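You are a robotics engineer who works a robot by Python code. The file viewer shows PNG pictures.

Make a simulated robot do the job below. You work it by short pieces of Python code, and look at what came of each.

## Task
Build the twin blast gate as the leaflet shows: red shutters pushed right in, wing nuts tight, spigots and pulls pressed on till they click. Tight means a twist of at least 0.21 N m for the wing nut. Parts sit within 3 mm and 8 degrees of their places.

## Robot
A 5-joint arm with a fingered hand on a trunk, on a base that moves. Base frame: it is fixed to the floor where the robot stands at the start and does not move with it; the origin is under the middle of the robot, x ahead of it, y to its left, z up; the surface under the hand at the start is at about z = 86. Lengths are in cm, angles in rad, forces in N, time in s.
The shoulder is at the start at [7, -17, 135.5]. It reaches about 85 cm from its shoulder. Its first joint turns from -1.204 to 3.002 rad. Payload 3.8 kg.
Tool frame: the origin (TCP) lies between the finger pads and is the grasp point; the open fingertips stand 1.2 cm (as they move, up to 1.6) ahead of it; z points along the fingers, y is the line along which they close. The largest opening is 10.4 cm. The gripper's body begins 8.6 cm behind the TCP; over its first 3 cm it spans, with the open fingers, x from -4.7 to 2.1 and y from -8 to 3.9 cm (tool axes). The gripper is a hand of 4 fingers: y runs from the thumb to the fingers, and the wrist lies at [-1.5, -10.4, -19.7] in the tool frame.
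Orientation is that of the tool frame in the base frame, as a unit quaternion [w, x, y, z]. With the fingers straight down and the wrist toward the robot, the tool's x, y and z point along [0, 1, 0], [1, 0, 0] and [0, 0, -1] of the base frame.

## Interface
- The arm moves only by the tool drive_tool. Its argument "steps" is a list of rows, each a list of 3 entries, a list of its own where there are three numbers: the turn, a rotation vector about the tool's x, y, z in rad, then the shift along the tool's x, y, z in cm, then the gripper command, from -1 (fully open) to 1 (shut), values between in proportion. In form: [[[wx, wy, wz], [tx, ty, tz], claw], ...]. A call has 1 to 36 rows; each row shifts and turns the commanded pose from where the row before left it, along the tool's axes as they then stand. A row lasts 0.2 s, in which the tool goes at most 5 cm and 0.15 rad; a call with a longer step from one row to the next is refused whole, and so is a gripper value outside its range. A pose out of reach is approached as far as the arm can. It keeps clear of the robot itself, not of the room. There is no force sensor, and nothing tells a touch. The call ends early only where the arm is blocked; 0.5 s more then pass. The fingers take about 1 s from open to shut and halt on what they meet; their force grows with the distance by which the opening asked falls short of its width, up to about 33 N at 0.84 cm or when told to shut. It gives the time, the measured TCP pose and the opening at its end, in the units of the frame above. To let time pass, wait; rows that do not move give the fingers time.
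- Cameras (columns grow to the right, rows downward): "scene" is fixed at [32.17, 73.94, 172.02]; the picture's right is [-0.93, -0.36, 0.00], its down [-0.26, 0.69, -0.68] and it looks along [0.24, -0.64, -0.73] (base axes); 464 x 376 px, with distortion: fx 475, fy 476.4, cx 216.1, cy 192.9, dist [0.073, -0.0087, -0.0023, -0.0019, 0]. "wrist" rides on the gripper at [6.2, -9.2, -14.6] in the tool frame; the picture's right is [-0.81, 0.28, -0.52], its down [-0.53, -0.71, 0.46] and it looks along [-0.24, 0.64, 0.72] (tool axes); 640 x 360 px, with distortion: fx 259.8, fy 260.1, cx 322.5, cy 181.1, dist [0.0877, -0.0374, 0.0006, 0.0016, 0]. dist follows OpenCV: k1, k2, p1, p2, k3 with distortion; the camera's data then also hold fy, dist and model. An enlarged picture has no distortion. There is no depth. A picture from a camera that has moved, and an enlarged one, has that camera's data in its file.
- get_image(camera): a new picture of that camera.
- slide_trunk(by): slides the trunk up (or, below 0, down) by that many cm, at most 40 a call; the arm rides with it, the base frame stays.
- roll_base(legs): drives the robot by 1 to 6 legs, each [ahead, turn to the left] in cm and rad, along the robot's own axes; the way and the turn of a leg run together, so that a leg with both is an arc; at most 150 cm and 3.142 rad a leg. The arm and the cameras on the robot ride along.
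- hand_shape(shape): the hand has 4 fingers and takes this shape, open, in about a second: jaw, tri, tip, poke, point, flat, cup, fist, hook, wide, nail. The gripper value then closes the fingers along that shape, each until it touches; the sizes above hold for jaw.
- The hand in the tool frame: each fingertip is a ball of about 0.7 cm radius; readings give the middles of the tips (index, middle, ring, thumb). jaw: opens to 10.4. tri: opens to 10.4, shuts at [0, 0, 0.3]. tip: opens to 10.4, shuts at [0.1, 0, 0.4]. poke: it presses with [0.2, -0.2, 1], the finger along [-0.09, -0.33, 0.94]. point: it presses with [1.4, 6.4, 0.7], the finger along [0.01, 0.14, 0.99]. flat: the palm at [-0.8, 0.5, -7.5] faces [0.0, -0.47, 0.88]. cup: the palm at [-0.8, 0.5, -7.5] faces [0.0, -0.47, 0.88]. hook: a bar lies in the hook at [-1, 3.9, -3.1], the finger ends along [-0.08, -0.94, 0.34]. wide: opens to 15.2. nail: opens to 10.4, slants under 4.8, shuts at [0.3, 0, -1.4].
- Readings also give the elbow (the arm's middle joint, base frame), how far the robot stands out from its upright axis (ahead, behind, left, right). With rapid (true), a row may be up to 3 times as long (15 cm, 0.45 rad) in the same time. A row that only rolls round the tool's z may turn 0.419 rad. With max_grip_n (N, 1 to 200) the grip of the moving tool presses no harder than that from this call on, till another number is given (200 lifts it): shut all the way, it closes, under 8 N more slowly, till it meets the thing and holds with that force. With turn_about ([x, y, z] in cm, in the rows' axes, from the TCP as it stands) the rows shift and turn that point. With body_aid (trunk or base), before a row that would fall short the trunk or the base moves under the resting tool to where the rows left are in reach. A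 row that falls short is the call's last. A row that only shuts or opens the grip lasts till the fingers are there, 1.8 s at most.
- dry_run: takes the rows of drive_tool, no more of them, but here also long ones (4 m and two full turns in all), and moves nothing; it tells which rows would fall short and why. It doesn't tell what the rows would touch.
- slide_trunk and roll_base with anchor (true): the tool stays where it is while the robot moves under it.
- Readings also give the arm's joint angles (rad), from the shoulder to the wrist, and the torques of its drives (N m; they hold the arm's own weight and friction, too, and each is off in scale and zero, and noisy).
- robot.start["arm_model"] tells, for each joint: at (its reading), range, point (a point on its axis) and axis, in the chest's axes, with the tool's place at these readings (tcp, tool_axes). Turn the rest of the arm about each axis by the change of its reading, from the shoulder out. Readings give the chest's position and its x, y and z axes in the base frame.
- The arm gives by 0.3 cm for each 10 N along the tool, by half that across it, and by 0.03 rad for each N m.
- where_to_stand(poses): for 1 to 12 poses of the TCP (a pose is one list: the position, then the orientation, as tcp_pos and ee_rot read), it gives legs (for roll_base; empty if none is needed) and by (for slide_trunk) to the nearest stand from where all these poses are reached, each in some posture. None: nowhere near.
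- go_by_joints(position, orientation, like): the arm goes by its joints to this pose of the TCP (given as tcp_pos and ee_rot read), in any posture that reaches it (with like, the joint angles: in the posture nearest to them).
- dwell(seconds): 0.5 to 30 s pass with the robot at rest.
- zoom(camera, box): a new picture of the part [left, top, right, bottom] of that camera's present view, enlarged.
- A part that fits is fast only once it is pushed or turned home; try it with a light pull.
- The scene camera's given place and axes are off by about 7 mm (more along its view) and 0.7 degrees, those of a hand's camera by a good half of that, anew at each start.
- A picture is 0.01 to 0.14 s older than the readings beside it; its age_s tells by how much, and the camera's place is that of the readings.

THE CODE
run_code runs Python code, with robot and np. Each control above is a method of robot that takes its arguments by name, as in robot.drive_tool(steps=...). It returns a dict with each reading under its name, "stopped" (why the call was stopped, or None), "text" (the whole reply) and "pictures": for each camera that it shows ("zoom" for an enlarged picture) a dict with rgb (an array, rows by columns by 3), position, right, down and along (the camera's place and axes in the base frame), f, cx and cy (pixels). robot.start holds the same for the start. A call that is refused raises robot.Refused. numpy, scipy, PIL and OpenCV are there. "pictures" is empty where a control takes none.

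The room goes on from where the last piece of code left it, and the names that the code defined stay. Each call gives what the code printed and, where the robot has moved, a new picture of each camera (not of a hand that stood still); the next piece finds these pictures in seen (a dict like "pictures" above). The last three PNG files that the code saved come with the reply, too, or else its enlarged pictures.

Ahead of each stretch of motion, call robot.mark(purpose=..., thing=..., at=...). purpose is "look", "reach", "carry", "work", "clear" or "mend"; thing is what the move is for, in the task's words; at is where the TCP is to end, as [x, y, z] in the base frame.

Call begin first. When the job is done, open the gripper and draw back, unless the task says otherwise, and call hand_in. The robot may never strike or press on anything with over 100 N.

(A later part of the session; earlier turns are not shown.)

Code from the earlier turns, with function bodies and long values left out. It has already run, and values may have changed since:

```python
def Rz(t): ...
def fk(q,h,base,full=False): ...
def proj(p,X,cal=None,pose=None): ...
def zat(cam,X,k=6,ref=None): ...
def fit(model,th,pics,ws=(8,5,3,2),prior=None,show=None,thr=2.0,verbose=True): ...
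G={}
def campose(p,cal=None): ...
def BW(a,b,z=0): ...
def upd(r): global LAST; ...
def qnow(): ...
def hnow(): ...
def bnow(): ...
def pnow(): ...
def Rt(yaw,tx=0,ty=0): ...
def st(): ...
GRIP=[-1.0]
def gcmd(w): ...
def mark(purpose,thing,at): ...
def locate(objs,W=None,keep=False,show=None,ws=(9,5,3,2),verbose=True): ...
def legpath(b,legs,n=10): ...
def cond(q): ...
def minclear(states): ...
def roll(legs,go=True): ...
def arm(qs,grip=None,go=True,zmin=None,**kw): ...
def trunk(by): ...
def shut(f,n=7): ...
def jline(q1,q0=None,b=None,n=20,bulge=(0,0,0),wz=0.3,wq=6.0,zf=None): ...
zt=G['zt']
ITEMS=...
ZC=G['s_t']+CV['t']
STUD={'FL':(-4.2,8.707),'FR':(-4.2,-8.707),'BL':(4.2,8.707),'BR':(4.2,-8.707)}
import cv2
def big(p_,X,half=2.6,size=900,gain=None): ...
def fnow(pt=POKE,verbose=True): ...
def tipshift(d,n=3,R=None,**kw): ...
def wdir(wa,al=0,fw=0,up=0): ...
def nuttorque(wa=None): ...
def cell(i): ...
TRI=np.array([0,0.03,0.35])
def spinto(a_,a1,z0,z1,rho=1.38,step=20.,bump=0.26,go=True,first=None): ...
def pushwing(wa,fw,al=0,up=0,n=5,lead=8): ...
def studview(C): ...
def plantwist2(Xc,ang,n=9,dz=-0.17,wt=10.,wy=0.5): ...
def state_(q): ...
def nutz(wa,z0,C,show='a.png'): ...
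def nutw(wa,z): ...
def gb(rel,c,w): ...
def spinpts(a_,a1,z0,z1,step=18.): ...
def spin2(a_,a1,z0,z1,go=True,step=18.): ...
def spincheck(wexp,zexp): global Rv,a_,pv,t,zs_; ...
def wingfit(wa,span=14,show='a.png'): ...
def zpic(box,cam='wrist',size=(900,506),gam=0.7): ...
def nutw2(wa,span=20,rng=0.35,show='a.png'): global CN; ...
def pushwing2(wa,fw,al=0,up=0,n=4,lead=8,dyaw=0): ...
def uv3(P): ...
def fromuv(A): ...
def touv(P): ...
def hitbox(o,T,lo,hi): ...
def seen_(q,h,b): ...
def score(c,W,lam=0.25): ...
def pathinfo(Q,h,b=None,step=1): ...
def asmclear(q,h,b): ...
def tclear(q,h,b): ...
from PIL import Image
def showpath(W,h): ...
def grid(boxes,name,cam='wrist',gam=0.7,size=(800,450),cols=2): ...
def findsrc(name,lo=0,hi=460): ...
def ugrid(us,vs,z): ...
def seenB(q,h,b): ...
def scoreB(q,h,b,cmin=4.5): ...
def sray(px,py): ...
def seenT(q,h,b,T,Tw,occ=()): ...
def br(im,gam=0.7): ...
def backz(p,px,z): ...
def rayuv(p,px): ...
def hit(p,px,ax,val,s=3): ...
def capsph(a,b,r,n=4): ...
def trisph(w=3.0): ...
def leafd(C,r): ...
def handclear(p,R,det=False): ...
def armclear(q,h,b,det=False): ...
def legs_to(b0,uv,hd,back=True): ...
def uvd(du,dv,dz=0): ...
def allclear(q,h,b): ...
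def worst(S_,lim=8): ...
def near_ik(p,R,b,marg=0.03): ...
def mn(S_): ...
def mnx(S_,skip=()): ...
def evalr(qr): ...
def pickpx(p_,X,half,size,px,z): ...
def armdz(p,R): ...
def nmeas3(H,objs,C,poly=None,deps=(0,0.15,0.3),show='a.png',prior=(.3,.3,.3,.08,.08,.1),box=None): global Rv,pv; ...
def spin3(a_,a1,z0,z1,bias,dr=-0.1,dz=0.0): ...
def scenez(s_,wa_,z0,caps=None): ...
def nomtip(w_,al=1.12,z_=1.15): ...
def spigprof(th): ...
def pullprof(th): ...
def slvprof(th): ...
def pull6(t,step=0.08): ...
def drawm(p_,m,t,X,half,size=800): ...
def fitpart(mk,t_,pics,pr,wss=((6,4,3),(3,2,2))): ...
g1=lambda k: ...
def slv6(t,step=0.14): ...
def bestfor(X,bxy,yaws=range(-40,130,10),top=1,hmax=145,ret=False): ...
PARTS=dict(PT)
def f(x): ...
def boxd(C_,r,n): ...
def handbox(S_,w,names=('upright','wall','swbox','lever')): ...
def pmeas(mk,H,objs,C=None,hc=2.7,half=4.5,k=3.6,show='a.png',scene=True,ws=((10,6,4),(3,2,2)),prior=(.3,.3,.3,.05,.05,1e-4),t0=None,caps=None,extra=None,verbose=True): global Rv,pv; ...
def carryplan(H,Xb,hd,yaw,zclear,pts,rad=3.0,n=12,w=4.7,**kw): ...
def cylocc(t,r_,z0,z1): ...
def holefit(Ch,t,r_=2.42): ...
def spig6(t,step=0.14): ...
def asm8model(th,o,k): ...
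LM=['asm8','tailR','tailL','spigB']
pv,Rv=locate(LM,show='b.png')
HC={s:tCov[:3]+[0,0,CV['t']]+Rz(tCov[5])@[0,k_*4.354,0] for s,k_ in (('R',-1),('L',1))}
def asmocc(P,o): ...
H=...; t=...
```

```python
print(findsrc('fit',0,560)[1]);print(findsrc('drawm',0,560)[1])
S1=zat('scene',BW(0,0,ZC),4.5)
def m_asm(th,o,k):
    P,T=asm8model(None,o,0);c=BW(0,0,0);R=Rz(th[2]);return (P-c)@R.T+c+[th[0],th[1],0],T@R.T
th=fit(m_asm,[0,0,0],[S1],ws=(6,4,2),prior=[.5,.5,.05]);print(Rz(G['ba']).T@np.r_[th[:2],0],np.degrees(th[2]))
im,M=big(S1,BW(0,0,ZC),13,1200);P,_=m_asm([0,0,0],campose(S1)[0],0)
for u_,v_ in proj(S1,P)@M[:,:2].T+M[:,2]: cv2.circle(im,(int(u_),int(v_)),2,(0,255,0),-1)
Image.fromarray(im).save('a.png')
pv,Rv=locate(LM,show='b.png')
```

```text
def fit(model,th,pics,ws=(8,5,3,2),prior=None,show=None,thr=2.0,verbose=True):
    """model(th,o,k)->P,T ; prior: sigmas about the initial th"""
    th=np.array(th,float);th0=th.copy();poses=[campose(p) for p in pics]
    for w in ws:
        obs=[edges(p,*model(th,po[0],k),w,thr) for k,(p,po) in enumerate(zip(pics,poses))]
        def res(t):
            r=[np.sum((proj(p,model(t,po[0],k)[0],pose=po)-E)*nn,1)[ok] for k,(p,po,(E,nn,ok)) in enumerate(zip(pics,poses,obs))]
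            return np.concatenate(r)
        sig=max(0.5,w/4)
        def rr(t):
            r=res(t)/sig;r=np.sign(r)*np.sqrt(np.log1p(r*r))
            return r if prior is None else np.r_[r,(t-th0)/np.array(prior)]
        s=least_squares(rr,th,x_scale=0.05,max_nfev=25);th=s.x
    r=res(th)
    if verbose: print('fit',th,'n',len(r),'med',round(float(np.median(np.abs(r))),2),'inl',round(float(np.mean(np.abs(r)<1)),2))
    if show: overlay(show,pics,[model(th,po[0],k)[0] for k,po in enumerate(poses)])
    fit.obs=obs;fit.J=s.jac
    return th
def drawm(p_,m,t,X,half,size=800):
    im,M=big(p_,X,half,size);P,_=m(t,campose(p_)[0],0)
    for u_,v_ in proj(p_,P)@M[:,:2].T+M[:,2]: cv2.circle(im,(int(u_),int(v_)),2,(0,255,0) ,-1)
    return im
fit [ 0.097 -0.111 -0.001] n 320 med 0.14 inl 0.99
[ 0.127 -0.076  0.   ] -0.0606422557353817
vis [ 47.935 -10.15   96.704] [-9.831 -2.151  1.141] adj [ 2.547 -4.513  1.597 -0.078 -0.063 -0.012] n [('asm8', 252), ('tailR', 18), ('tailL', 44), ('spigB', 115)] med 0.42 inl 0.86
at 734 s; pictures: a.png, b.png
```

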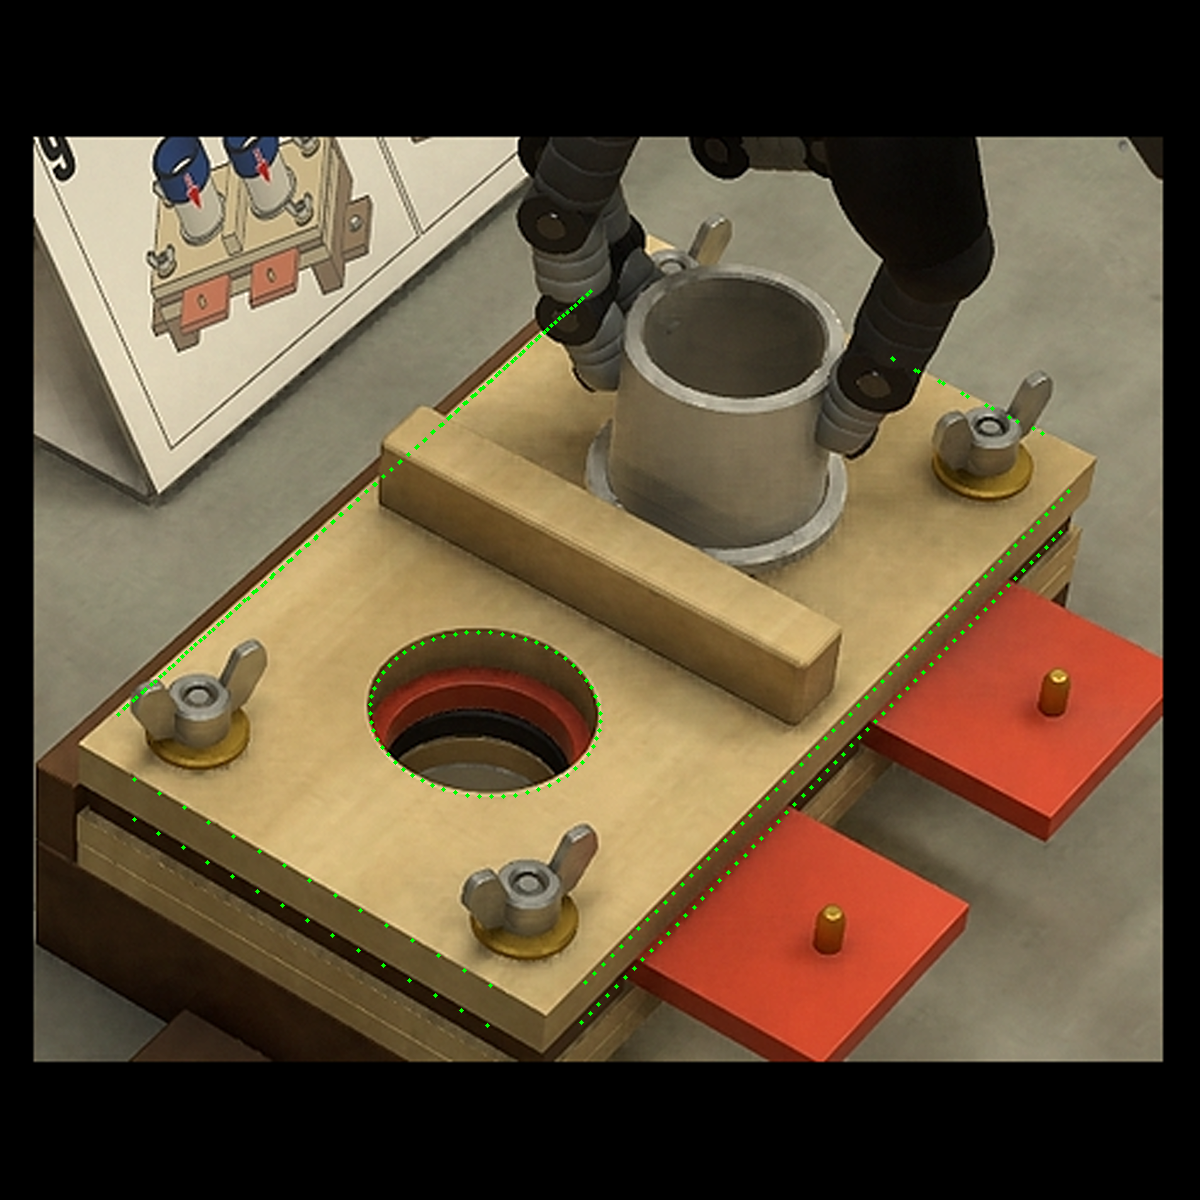

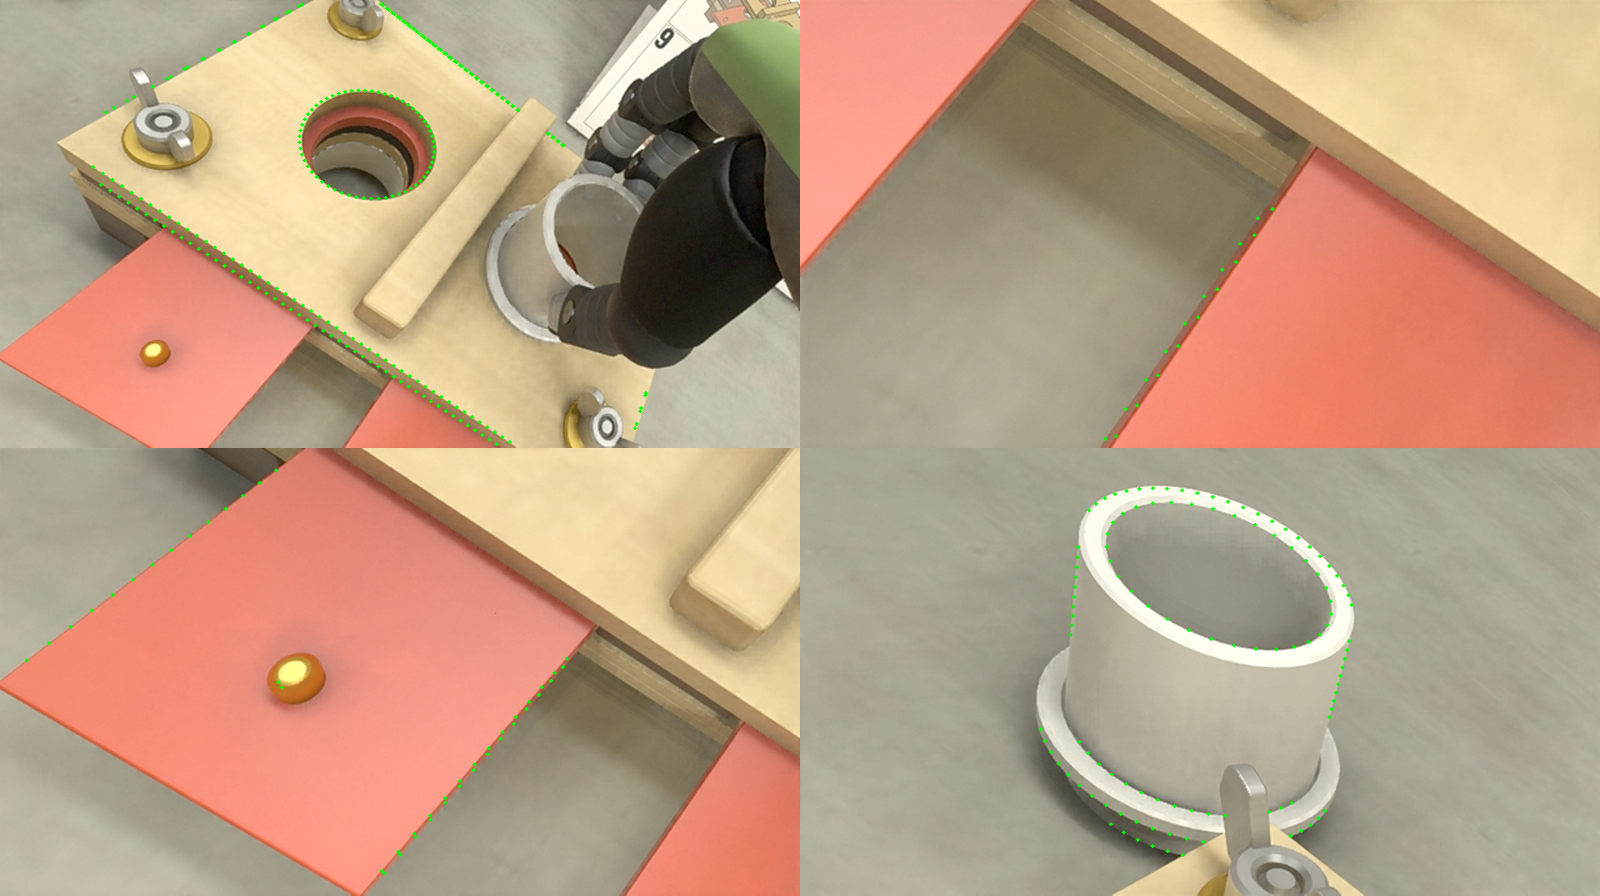

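```python
Sa=zat('scene',HC['R']+[0,0,2],6)
trunk(-0.7);st();fnow(TRI)
Sb=zat('scene',HC['R']+[0,0,2],6)
Image.fromarray(np.hstack([big(s,HC['R']+[0,0,2],4.5,800)[0] for s in (Sa,Sb)])).save('a.png')
```

```text
t 734.8 tcp [ 48.1  -10.12  96.48] ypr [-9.993 -2.379  0.696] w 3.14 q [-0.885  1.861  1.92  -0.34   1.868] h 134.38 base [ 12.19   38.06  -10.021] moderr [ 0.186 -0.103  0.184] [ 0.    -0.004  0.001] tq [0.77 5.97 1.95 0.97 0.23]
F [  2.6   3.6 -20.7] |F| 21.1 dir 55 resid [-0.15  0.17  0.12 -0.05  0.02]
at 735 s; pictures: scene, wrist, a.png
```

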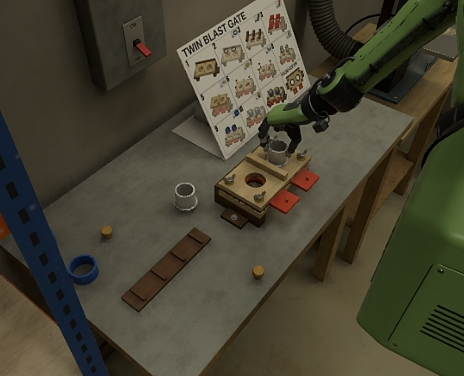

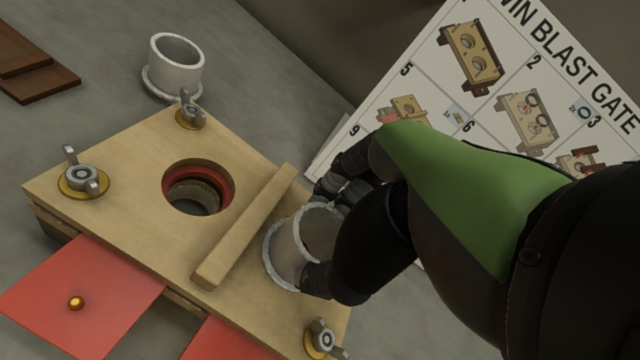

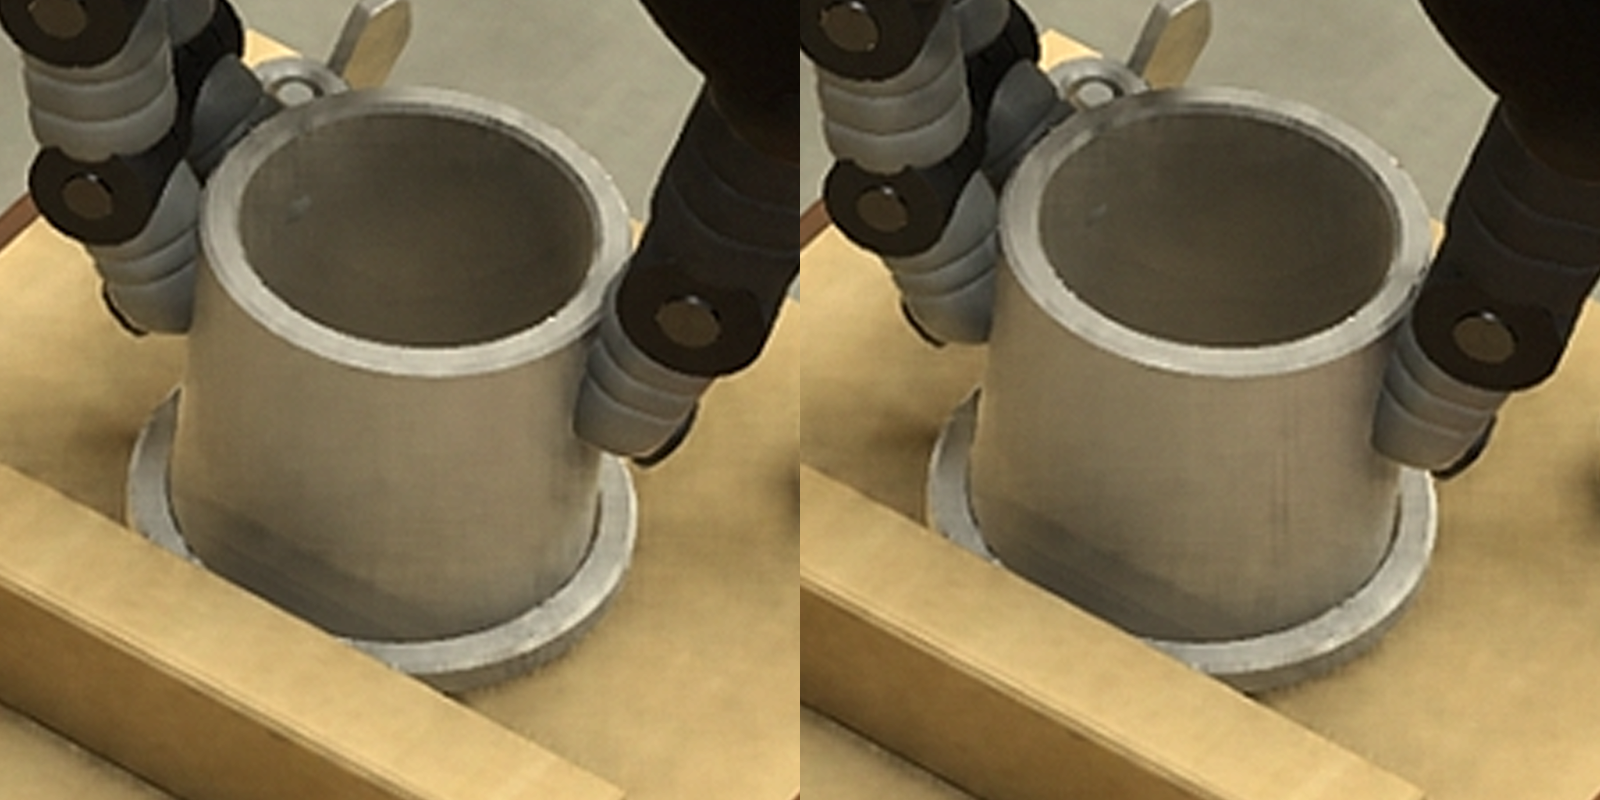

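```python
trunk(0.8);st();fnow(TRI)
shut(3,2);st()
trunk(0.7);st();fnow(TRI)
Sc=zat('scene',HC['R']+[0,0,2],6)
Image.fromarray(np.hstack([big(s,HC['R']+[0,0,2],4.5,800)[0] for s in (Sb,Sc)])).save('a.png')
```

```text
t 735.7 tcp [ 48.08 -10.13  96.68] ypr [-9.834 -2.029  0.988] w 3.03 q [-0.885  1.84   1.922 -0.337  1.848] h 134.94 base [12.68  37.87  -9.928] moderr [ 0.058 -0.069  0.174] [ 0.002  0.    -0.   ] tq [7.94 8.21 0.63 0.03 0.18]
F [-9.3  0.2 10.7] |F| 14.2 dir 179 resid [ 0.11 -0.15 -0.08  0.03 -0.01]
t 736.6 tcp [ 48.04 -10.18  96.72] ypr [-9.921 -2.118  0.916] w 3.39 q [-0.883  1.838  1.922 -0.339  1.847] h 134.96 base [12.69  37.89  -9.985] moderr [ 0.016 -0.042  0.15 ] [0.002 0.002 0.001] tq [6.67 8.07 0.59 0.25 0.16]
t 737.2 tcp [ 47.94 -10.2   97.18] ypr [-9.922 -1.942  1.064] w 3.56 q [-0.885  1.838  1.922 -0.337  1.845] h 135.96 base [12.78  37.67  -9.979] moderr [-0.095  0.103 -0.313] [ 0.004  0.002 -0.002] tq [8.13 9.08 0.39 0.2  0.35]
F [ 5.5  1.6 -3.8] |F| 6.8 dir 16 resid [-0.01  0.12 -0.03  0.01 -0.01]
at 737 s; pictures: scene, wrist, a.png
```

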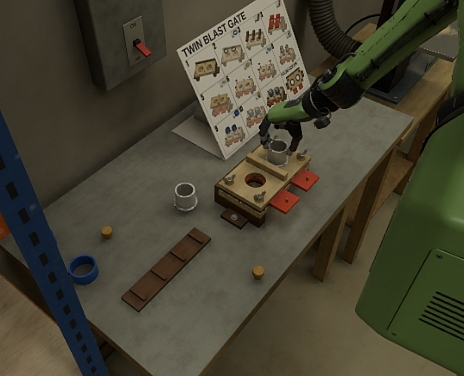

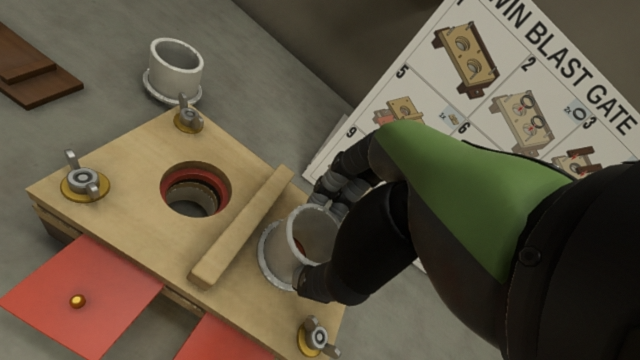

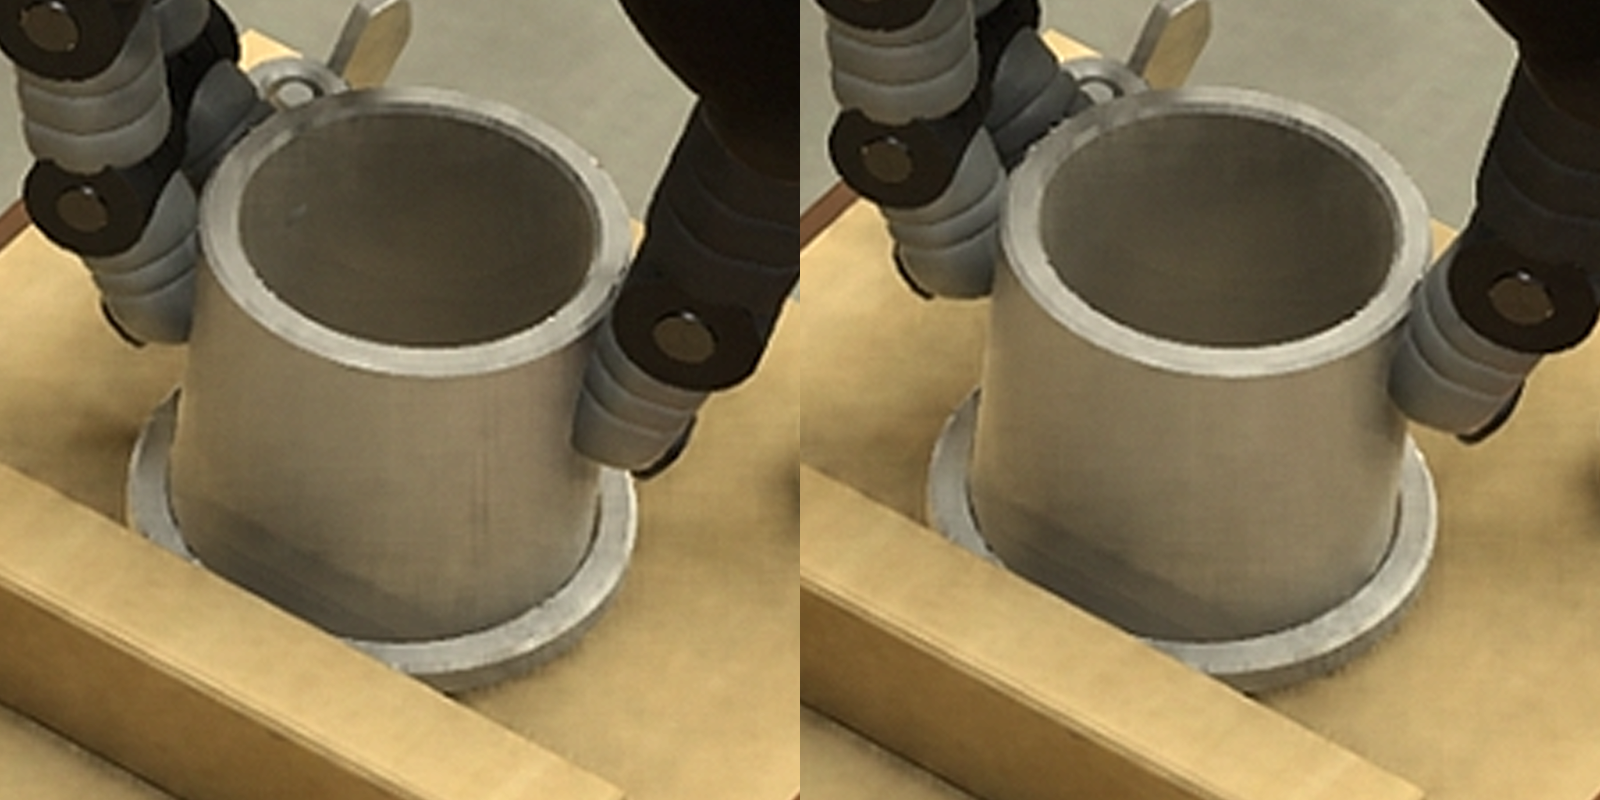

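```python
print(findsrc('trisph',0,560)[1]);print(findsrc('minclear',0,560)[1]);print(findsrc('jline',0,560)[1])
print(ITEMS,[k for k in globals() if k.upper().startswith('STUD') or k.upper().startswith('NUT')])
XB=PARTS['spigB'][:3]+[0,0,4.45];print(PARTS['spigB'],Rz(G['ba']).T@(XB-BW(0,0,0)))
for o in bestfor(XB,bnow()[:2],top=8): print(round(o[0],2),round(o[1]),o[2],o[3].round(2),round(o[4],1),np.round(cond(o[3]),2))
XL=HC['L']+[0,0,3.45]
for o in bestfor(XL,bnow()[:2],top=8): print(round(o[0],2),round(o[1]),o[2],o[3].round(2),round(o[4],1),np.round(cond(o[3]),2))
```

```text
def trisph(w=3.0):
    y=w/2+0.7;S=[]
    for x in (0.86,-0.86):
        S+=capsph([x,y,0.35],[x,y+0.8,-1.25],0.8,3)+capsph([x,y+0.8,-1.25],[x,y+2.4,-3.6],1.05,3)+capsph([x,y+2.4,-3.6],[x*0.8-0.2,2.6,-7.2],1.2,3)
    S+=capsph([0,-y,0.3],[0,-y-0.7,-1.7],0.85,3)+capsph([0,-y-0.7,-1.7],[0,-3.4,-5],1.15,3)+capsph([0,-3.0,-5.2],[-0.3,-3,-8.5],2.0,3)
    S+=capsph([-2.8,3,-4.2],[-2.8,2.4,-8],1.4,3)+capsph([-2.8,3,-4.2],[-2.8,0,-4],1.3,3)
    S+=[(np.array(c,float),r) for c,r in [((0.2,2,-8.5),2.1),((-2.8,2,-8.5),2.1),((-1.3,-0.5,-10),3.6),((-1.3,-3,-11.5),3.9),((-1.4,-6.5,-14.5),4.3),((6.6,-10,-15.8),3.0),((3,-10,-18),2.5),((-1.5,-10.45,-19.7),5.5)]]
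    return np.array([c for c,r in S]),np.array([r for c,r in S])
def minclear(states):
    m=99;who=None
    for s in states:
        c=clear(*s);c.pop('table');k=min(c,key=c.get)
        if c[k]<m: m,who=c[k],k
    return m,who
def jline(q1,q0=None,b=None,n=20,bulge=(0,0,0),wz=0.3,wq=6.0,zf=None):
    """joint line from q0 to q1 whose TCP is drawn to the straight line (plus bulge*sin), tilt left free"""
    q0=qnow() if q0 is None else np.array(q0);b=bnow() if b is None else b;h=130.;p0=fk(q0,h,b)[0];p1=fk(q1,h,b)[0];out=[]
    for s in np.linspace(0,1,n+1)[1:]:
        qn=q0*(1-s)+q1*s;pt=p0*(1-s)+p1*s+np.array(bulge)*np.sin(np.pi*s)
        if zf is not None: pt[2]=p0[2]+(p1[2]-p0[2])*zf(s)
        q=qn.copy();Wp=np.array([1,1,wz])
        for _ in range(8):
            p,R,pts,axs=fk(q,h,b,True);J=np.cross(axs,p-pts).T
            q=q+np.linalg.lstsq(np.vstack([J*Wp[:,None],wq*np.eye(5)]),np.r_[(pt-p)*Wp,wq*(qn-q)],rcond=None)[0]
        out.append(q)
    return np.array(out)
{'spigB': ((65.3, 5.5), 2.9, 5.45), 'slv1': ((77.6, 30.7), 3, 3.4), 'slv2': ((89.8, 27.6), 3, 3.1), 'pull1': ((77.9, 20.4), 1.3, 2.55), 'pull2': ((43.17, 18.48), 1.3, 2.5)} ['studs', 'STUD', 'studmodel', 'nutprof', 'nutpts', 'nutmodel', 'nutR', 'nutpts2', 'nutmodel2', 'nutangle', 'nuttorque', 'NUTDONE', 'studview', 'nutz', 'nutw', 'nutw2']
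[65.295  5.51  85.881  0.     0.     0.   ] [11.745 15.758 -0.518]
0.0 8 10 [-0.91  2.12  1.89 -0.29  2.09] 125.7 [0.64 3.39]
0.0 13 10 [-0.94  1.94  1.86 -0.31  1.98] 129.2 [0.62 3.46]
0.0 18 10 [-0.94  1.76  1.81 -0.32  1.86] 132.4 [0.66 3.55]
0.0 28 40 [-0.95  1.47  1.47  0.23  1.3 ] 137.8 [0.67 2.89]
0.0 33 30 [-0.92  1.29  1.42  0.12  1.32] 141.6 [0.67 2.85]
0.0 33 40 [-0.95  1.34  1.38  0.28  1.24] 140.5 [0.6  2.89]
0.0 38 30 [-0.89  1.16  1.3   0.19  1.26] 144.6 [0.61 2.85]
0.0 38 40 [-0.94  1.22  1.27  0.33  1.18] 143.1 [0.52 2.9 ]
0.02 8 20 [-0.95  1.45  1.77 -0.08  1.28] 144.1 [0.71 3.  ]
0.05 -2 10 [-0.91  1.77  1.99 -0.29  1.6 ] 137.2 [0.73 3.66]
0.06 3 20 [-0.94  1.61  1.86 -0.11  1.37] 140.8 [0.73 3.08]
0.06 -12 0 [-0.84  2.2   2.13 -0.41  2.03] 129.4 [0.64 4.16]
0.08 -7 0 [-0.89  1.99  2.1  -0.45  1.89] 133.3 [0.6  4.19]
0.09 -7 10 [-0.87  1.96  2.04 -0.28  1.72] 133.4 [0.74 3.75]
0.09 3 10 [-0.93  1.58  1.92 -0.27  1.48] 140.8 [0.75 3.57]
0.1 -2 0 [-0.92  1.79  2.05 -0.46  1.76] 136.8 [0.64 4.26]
at 737 s; pictures: none, as the robot has not moved
```

```python
print(STUD)
PLACED={'R':[2.9,4.5]}
def asmd(C_,r_):
    Pl=(C_-BW(0,0,0))@Rz(G['ba']);o={}
    def bx(lo,hi): return (np.linalg.norm(np.maximum(np.maximum(np.array(lo)-Pl,Pl-np.array(hi)),0),axis=1)-r_).min()
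    def cy(c,r,top): return (np.hypot(np.maximum(np.linalg.norm(C_[:,:2]-c[:2],axis=1)-r,0),np.maximum(C_[:,2]-top,0))-r_).min()
    o['cover']=bx([-6.1,-10.6,-5],[7.2,10.6,ZC]);o['bar']=bx([-5.6,-0.8,0],[5.5,0.8,ZC+1.92]);o['tails']=bx([-11.1,-7.4,0],[-6,7.4,0.8])
    o['nuts']=min(cy(np.array(c),1.7,HC['R'][2]+2.17) for c in STUD.values())
    for s,(r,top) in PLACED.items(): o['spig'+s]=cy(HC[s],r,HC[s][2]+top)
    for k,(c,r,top) in ITEMS.items(): o[k]=cy(np.array(c),r,zt+top)
    return o
def handasm(S_,w,lim=4):
    c_,r_=trisph(w);o={}
    for s in S_:
        p_,R1=fk(*s)
        for k,v in asmd(c_@R1.T+p_,r_).items(): o[k]=min(o.get(k,99),round(float(v),1))
    return {k:v for k,v in o.items() if v<lim}
def partasm(S_,H,rad,lim=4):
    a=np.linspace(0,2*np.pi,16,endpoint=False);pts=np.r_[np.c_[rad*np.cos(a),rad*np.sin(a),0*a],[[0,0,0]]];o={}
    for s in S_:
        p_,R1=fk(*s)
        for k,v in asmd((pts@H[1].T+H[0])@R1.T+p_,0).items(): o[k]=min(o.get(k,99),round(float(v),1))
    return {k:v for k,v in o.items() if v<lim}
b_=np.r_[bnow()[:2],np.radians(15)];R_=Rt(10);q,h=near_ik(XB-R_@TRI,R_,b_,0.06);print(q,h,cond(q))
hh=hnow()+3.0;legs=[(0,b_[2]-bnow()[2])];Q=jline(q,n=5)
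S_=[(qnow(),hh,bb) for bb in legpath(bnow(),legs,20)]+[(x,hh,b_) for x in Q]
print(minclear(S_),handasm(S_,6.6),handbox(S_,6.6));S2=[(q,x,b_) for x in np.linspace(hh,h,12)];print(minclear(S2),handasm(S2,6.6),handbox(S2,6.6))
```

```text
{'FL': (-4.2, 8.707), 'FR': (-4.2, -8.707), 'BL': (4.2, 8.707), 'BR': (4.2, -8.707)}
[-0.942  1.849  1.834 -0.318  1.919] 130.79560801217178 (np.float64(0.6359594796708475), np.float64(3.504926661136807))
(np.float64(11.312002957081011), 'leaflet') {'spigR': 1.8} {'leaf': 11.2, 'zmin': 11.8}
(np.float64(14.28479010237645), 'leaflet') {'cover': 1.8, 'spigB': 0.3} {'leaf': 14.1, 'zmin': 3.7}
at 737 s; pictures: none, as the robot has not moved
```

```python
def asmd(C_,r_):
    Pl=(C_-BW(0,0,0))@Rz(G['ba']);o={}
    def bx(lo,hi): return (np.linalg.norm(np.maximum(np.maximum(np.array(lo)-Pl,Pl-np.array(hi)),0),axis=1)-r_).min()
    def cy(c,r,top): return (np.hypot(np.maximum(np.linalg.norm(C_[:,:2]-c[:2],axis=1)-r,0),np.maximum(C_[:,2]-top,0))-r_).min()
    o['cover']=bx([-6.1,-10.6,-5],[7.2,10.6,ZC]);o['bar']=bx([-5.6,-0.8,0],[5.5,0.8,ZC+1.92]);o['tails']=bx([-11.1,-7.4,0],[-6,7.4,0.8])
    o['nuts']=min(cy(BW(*c,0),1.7,HC['R'][2]+2.17) for c in STUD.values())
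    for s,(r,top) in PLACED.items(): o['spig'+s]=cy(HC[s],r,HC[s][2]+top)
    for k,(c,r,top) in ITEMS.items(): o[k]=cy(np.array(c),r,zt+top)
    return o
c1,c2=handasm(S_,6.6),handasm(S2,6.6);print(c1,c2)
assert min(c1.values())>1.2 and c2.get('nuts',9)>0.7
mark('clear','spigot',pnow()+[0,0,3])
GRIP[0]=gcmd(6.6);upd(robot.drive_tool(steps=[[[0,0,0],[0,0,0],gcmd(6.6)]]*2,max_grip_n=15))
trunk(hh-hnow())
mark('reach','spigot',XB+[0,0,0.35])
roll(legs)
q,h=near_ik(XB-R_@TRI,R_,bnow(),0.06);arm(jline(q,n=4));trunk(h+3.0-hnow());st()
pv,Rv=locate(['board','spigB'],show='a.png');print(pv+Rv@TRI-XB)
```

```text
{'spigR': 1.8} {'cover': 1.8, 'nuts': 3.0, 'spigB': 0.3}
t 743.7 tcp [65.46  5.6  93.73] ypr [9.655 0.06  0.249] w 6.68 q [-0.941  1.857  1.827 -0.309  1.932] h 133.82 base [12.75  37.89  14.833] moderr [ 0.028  0.03  -0.156] [-0.     0.002 -0.   ] tq [ 8.28  7.67 -0.39 -0.18  0.21]
vis [65.475  5.571 93.759] [ 9.786 -0.01   0.195] adj [-1.925 -0.411  1.358  0.114  0.082  0.023] n [('board', 120), ('spigB', 98)] med 0.35 inl 0.95
[0.209 0.068 3.078]
at 744 s; pictures: scene, wrist, a.png
```

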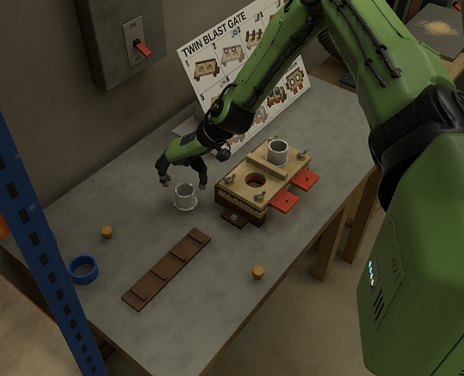

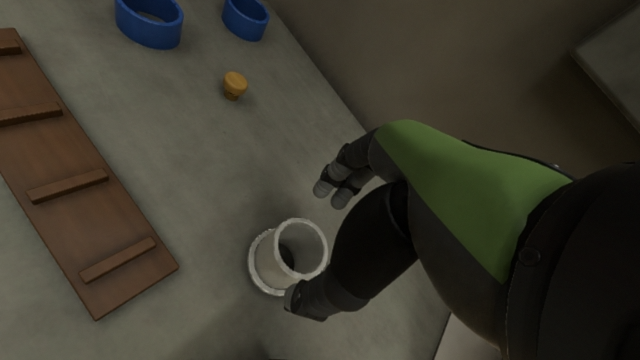

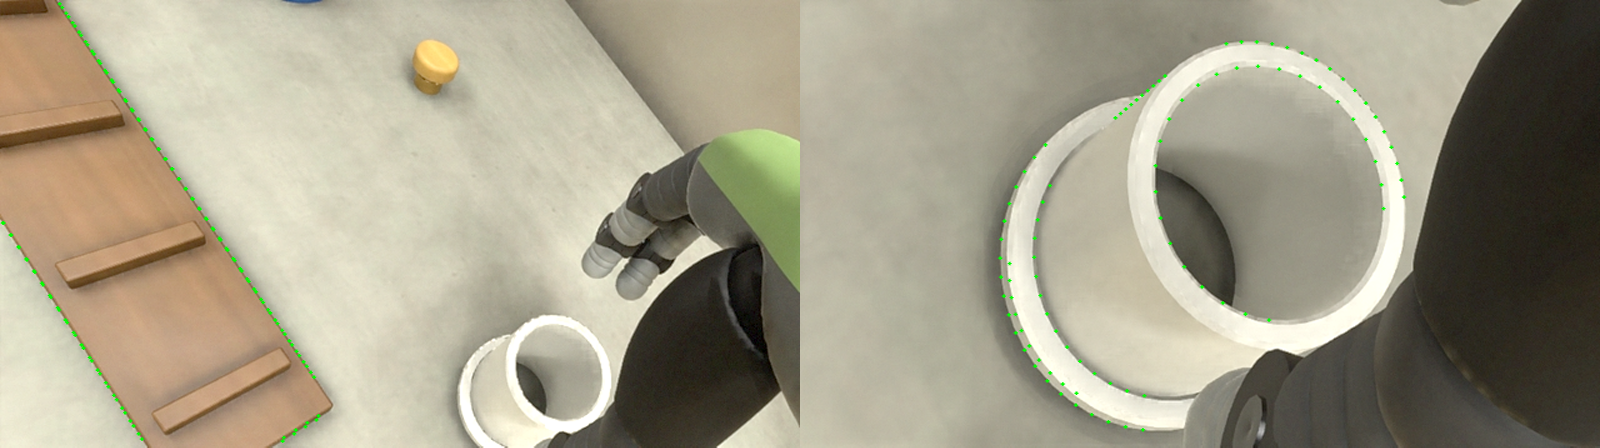

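```python
trunk(-3.1);shut(15,5);st()
t,H=pmeas(spig6,None,['board'],PARTS['spigB'][:3],t0=PARTS['spigB'])
```

```text
t 746.8 tcp [65.34  5.49 90.6 ] ypr [ 9.655 -0.101  0.235] w 3.79 q [-0.941  1.855  1.827 -0.309  1.929] h 130.63 base [12.65  37.9   14.833] moderr [ 0.05  -0.057 -0.06 ] [ 0.001 -0.001 -0.001] tq [ 8.11  7.69 -0.53 -0.13  0.21]
fit [65.189  5.562 86.042 -0.014 -0.003 -0.   ] n 278 med 0.34 inl 0.9
tilt [-0.7 -0.4] off [-0.117  0.017  0.161] H [-0.014 -0.276  4.525] n [95, 183]
tips in part frame [[2.76, 1.32, 4.12], [2.92, -0.51, 4.13], [-2.56, -0.51, 4.29]]
at 747 s; pictures: scene, wrist, a.png
```

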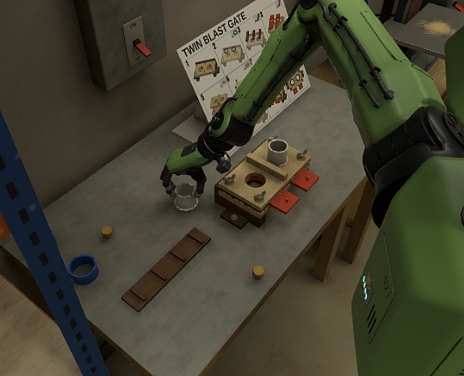

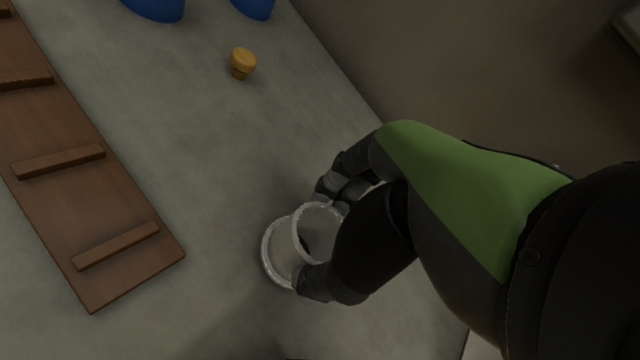

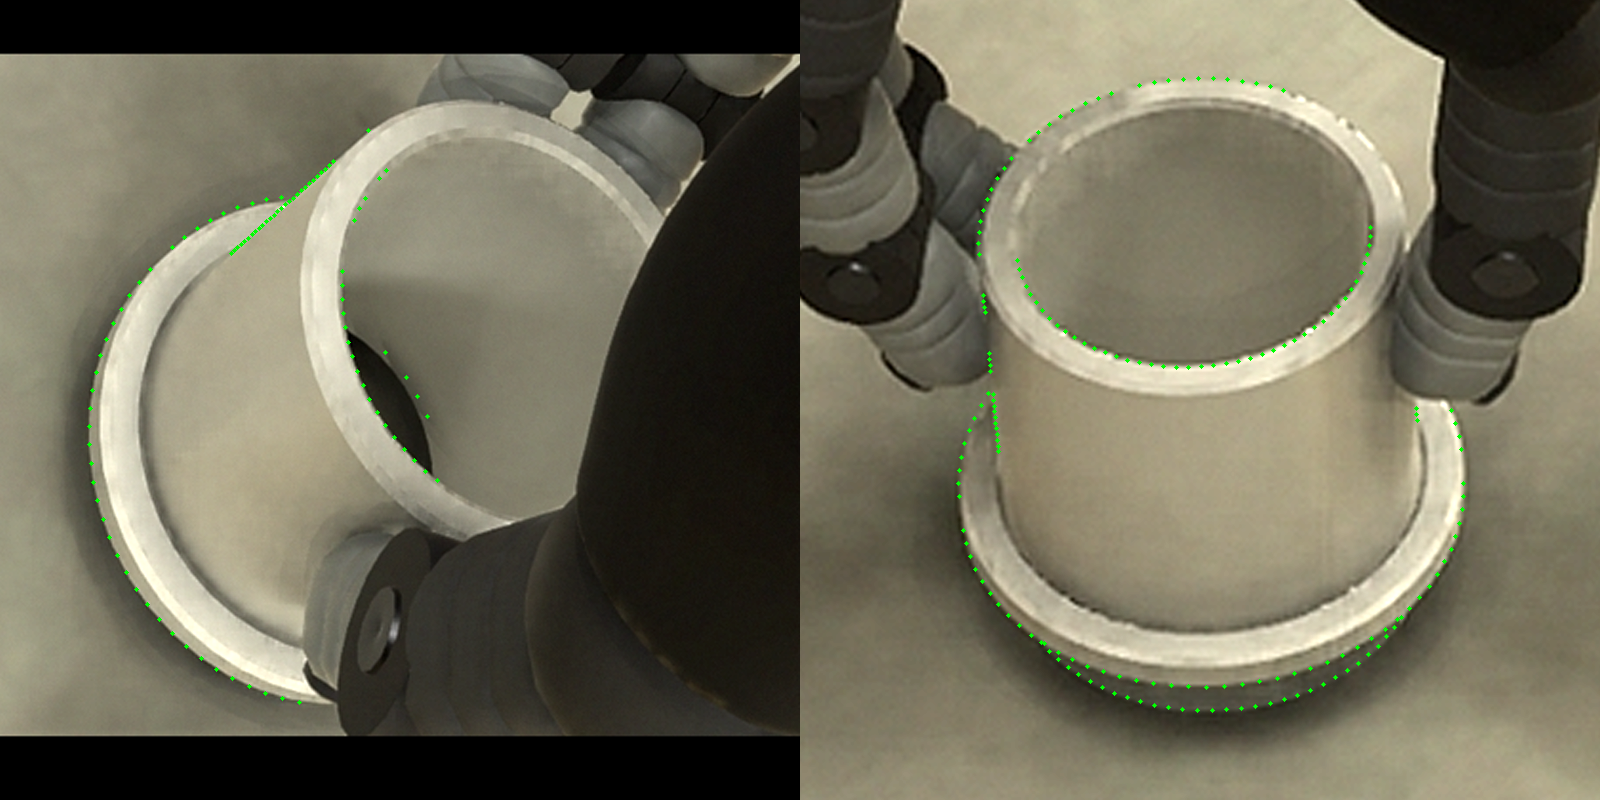

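```python
ITEMS.pop('spigB')
H=(np.array([0.0,-0.27,4.68]),H[1])
Q,h,hh,legs,p=carryplan(H,HC['L']+[0,0,1.2],-5,5,96.8,[(0,0,0)],wz=0.2,n=6)
b_=legpath(bnow(),legs,2)[-1]
S_=[(qnow(),x,bnow()) for x in np.linspace(hnow(),hh,12)];print(handasm(S_,4.7),partasm(S_,H,2.85))
S_=[(qnow(),hh,bb) for bb in legpath(bnow(),legs,20)]+[(x,hh,b_) for x in Q];print(handasm(S_,4.7),partasm(S_,H,2.85))
S_=[(Q[-1],x,b_) for x in np.linspace(hh,h-2.4,12)];print(handasm(S_,4.7),handasm(S_,6.6),minclear(S_))
```

```text
arm first (np.float64(16.04855565242102), 'leaflet') {'table': 9.3, 'wall': 28.5, 'leaflet': 14.4, 'asm': 1.7} {'zmin': 12.8}
roll first (np.float64(8.92417786605163), 'leaflet') {'table': 9.1, 'wall': 27.6, 'leaflet': 9.0, 'asm': -0.2} {'lever': 14.7, 'leaf': 9.4, 'zmin': 12.6}
q [-0.9   1.89  2.03 -0.33  1.77] h 137.0 carry 139.6 now 130.6 [0.7 3.8]
{'cover': 2.5, 'nuts': 3.8} {'cover': 3.9}
{'bar': 3.6, 'nuts': 3.5, 'spigR': 1.1} {'cover': 2.0, 'bar': 0.1, 'nuts': 0.3, 'spigR': 0.0}
{'cover': 2.3, 'bar': 1.8, 'nuts': 0.7, 'spigR': 3.1} {'cover': 2.3, 'bar': 1.5, 'nuts': 0.3, 'spigR': 3.1} (np.float64(13.720719435638491), 'leaflet')
at 747 s; pictures: none, as the robot has not moved
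```

```python
for hd,yw in ((-5,0),(-8,-4),(-10,-6),(-3,-3)):
    Q,h,hh,legs,p=carryplan(H,HC['L']+[0,0,1.2],hd,yw,96.8,[(0,0,0)],wz=0.2,n=8)
    b_=legpath(bnow(),legs,2)[-1]
    S_=[(x,hh,bnow()) for x in Q]+[(Q[-1],hh,bb) for bb in legpath(bnow(),legs,20)];print('  ',hd,yw,handasm(S_,4.7),partasm(S_,H,2.85))
    S_=[(Q[-1],x,b_) for x in np.linspace(hh,h-2.4,12)];print('  ',handasm(S_,4.7),handasm(S_,6.6),minclear(S_))
```

```text
arm first (np.float64(15.84905881018267), 'leaflet') {'table': 9.1, 'wall': 28.3, 'leaflet': 14.4, 'asm': 1.7} {'zmin': 12.7}
roll first (np.float64(8.897566411362378), 'leaflet') {'table': 9.0, 'wall': 27.6, 'leaflet': 9.0, 'asm': -0.2} {'lever': 14.7, 'leaf': 9.3, 'zmin': 12.6}
q [-0.91  1.91  2.05 -0.41  1.85] h 136.9 carry 139.6 now 130.6 [0.6 4. ]
   -5 0 {} {'cover': 3.9, 'bar': 2.1, 'nuts': 1.7, 'spigR': 3.0}
   {'cover': 2.3, 'bar': 2.0, 'nuts': 0.8, 'spigR': 3.0} {'cover': 2.3, 'bar': 1.8, 'nuts': 0.4, 'spigR': 3.0} (np.float64(13.499474616125687), 'leaflet')
arm first (np.float64(15.711320795318239), 'leaflet') {'table': 7.2, 'wall': 28.2, 'leaflet': 14.6, 'asm': 1.7} {'zmin': 10.7}
roll first (np.float64(7.921752638365797), 'leaflet') {'table': 6.9, 'wall': 27.6, 'leaflet': 8.3, 'asm': -2.4} {'leaf': 8.3, 'zmin': 10.4}
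q [-0.9   2.05  2.1  -0.46  2.01] h 134.8 carry 137.4 now 130.6 [0.6 4.2]
   -8 -4 {} {'cover': 3.9, 'bar': 2.1, 'nuts': 1.7, 'spigR': 3.0}
   {'cover': 2.3, 'bar': 2.2, 'nuts': 0.9, 'spigR': 2.9} {'cover': 2.3, 'bar': 2.0, 'nuts': 0.5, 'spigR': 2.9} (np.float64(13.348608761900078), 'leaflet')
arm first (np.float64(15.643680049264814), 'leaflet') {'table': 6.0, 'wall': 28.2, 'leaflet': 14.4, 'asm': 1.7} {'zmin': 9.5}
roll first (np.float64(7.282659835433993), 'leaflet') {'table': 5.5, 'wall': 27.6, 'leaflet': 7.9, 'asm': -3.7} {'leaf': 7.7, 'zmin': 9.1}
q [-0.89  2.15  2.12 -0.48  2.1 ] h 133.4 carry 136.1 now 130.6 [0.5 4.2]
   -10 -6 {} {'cover': 3.9, 'bar': 2.1, 'nuts': 1.7, 'spigR': 3.0}
   {'cover': 2.3, 'bar': 2.3, 'nuts': 1.0, 'spigR': 2.9} {'cover': 2.3, 'bar': 2.1, 'nuts': 0.6, 'spigR': 2.9} (np.float64(13.282292961948926), 'leaflet')
arm first (np.float64(15.664451314573157), 'lever') {'table': 10.3, 'wall': 28.3, 'leaflet': 14.4, 'asm': 1.7} {'zmin': 13.9}
roll first (np.float64(9.520038972707514), 'leaflet') {'table': 10.3, 'wall': 27.6, 'leaflet': 9.5, 'asm': 1.1} {'lever': 14.3, 'leaf': 10.0, 'zmin': 13.9}
q [-0.92  1.84  2.05 -0.46  1.85] h 138.2 carry 140.9 now 130.6 [0.6 4.2]
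   -3 -3 {} {'cover': 3.9, 'bar': 2.1, 'nuts': 1.7, 'spigR': 3.0}
   {'cover': 2.3, 'bar': 2.2, 'nuts': 0.9, 'spigR': 3.0} {'cover': 2.3, 'bar': 1.9, 'nuts': 0.5, 'spigR': 3.0} (np.float64(13.384395919584147), 'leaflet')
at 747 s; pictures: none, as the robot has not moved
```

```python
Q,h,hh,legs,p=carryplan(H,HC['L']+[0,0,1.2],-5,0,96.8,[(0,0,0)],wz=0.2,n=8)
mark('carry','spigot',p-[0,0,2.2])
trunk(hh-hnow());arm(Q);roll(legs)
trunk(h+0.9-hnow());st()
OPENH=[];OCC=[cylocc(np.r_[HC['R']-[0,0,0.5],0,0,0],3.1,0,5.4),cylocc(np.r_[HC['L']-[0,0,0.5],0,0,0],3.1,0,8.5)]
LM=['asm8','tailR','tailL']
pv,Rv=locate(LM,show='b.png')
t,H=pmeas(spig6,H,LM,HC['L'],extra=asmocc)
```

```text
arm first (np.float64(15.84905881018267), 'leaflet') {'table': 9.1, 'wall': 28.3, 'leaflet': 14.4, 'asm': 1.7} {'zmin': 12.7}
roll first (np.float64(8.897566411362378), 'leaflet') {'table': 9.0, 'wall': 27.6, 'leaflet': 9.0, 'asm': -0.2} {'lever': 14.7, 'leaf': 9.3, 'zmin': 12.6}
q [-0.91  1.91  2.05 -0.41  1.85] h 136.9 carry 139.6 now 130.6 [0.6 4. ]
t 752.7 tcp [50.82 -1.96 99.8 ] ypr [-0.002 -0.162  1.135] w 3.64 q [-0.902  1.904  2.053 -0.407  1.843] h 137.8 base [12.71  37.9   -5.221] moderr [0.053 0.01  0.022] [ 0.    -0.001 -0.001] tq [ 8.14  7.35  0.28 -0.07  0.21]
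vis [50.699 -1.983 99.818] [ 0.131 -0.056  1.125] adj [0.101 0.712 1.656 0.014 0.059 0.022] n [('asm8', 94), ('tailL', 28)] med 0.24 inl 1.00
fit [50.597 -1.947 94.962  0.009  0.008 -0.167] n 281 med 0.28 inl 0.93
tilt [0.4 0.6] off [ 0.136 -0.201  2.03 ] H [-0.059 -0.108  4.856] n [75, 206]
tips in part frame [[2.35, 1.3, 4.51], [2.63, -0.33, 4.45], [-2.77, -0.44, 4.53]]
at 753 s; pictures: scene, wrist, b.png, a.png
```

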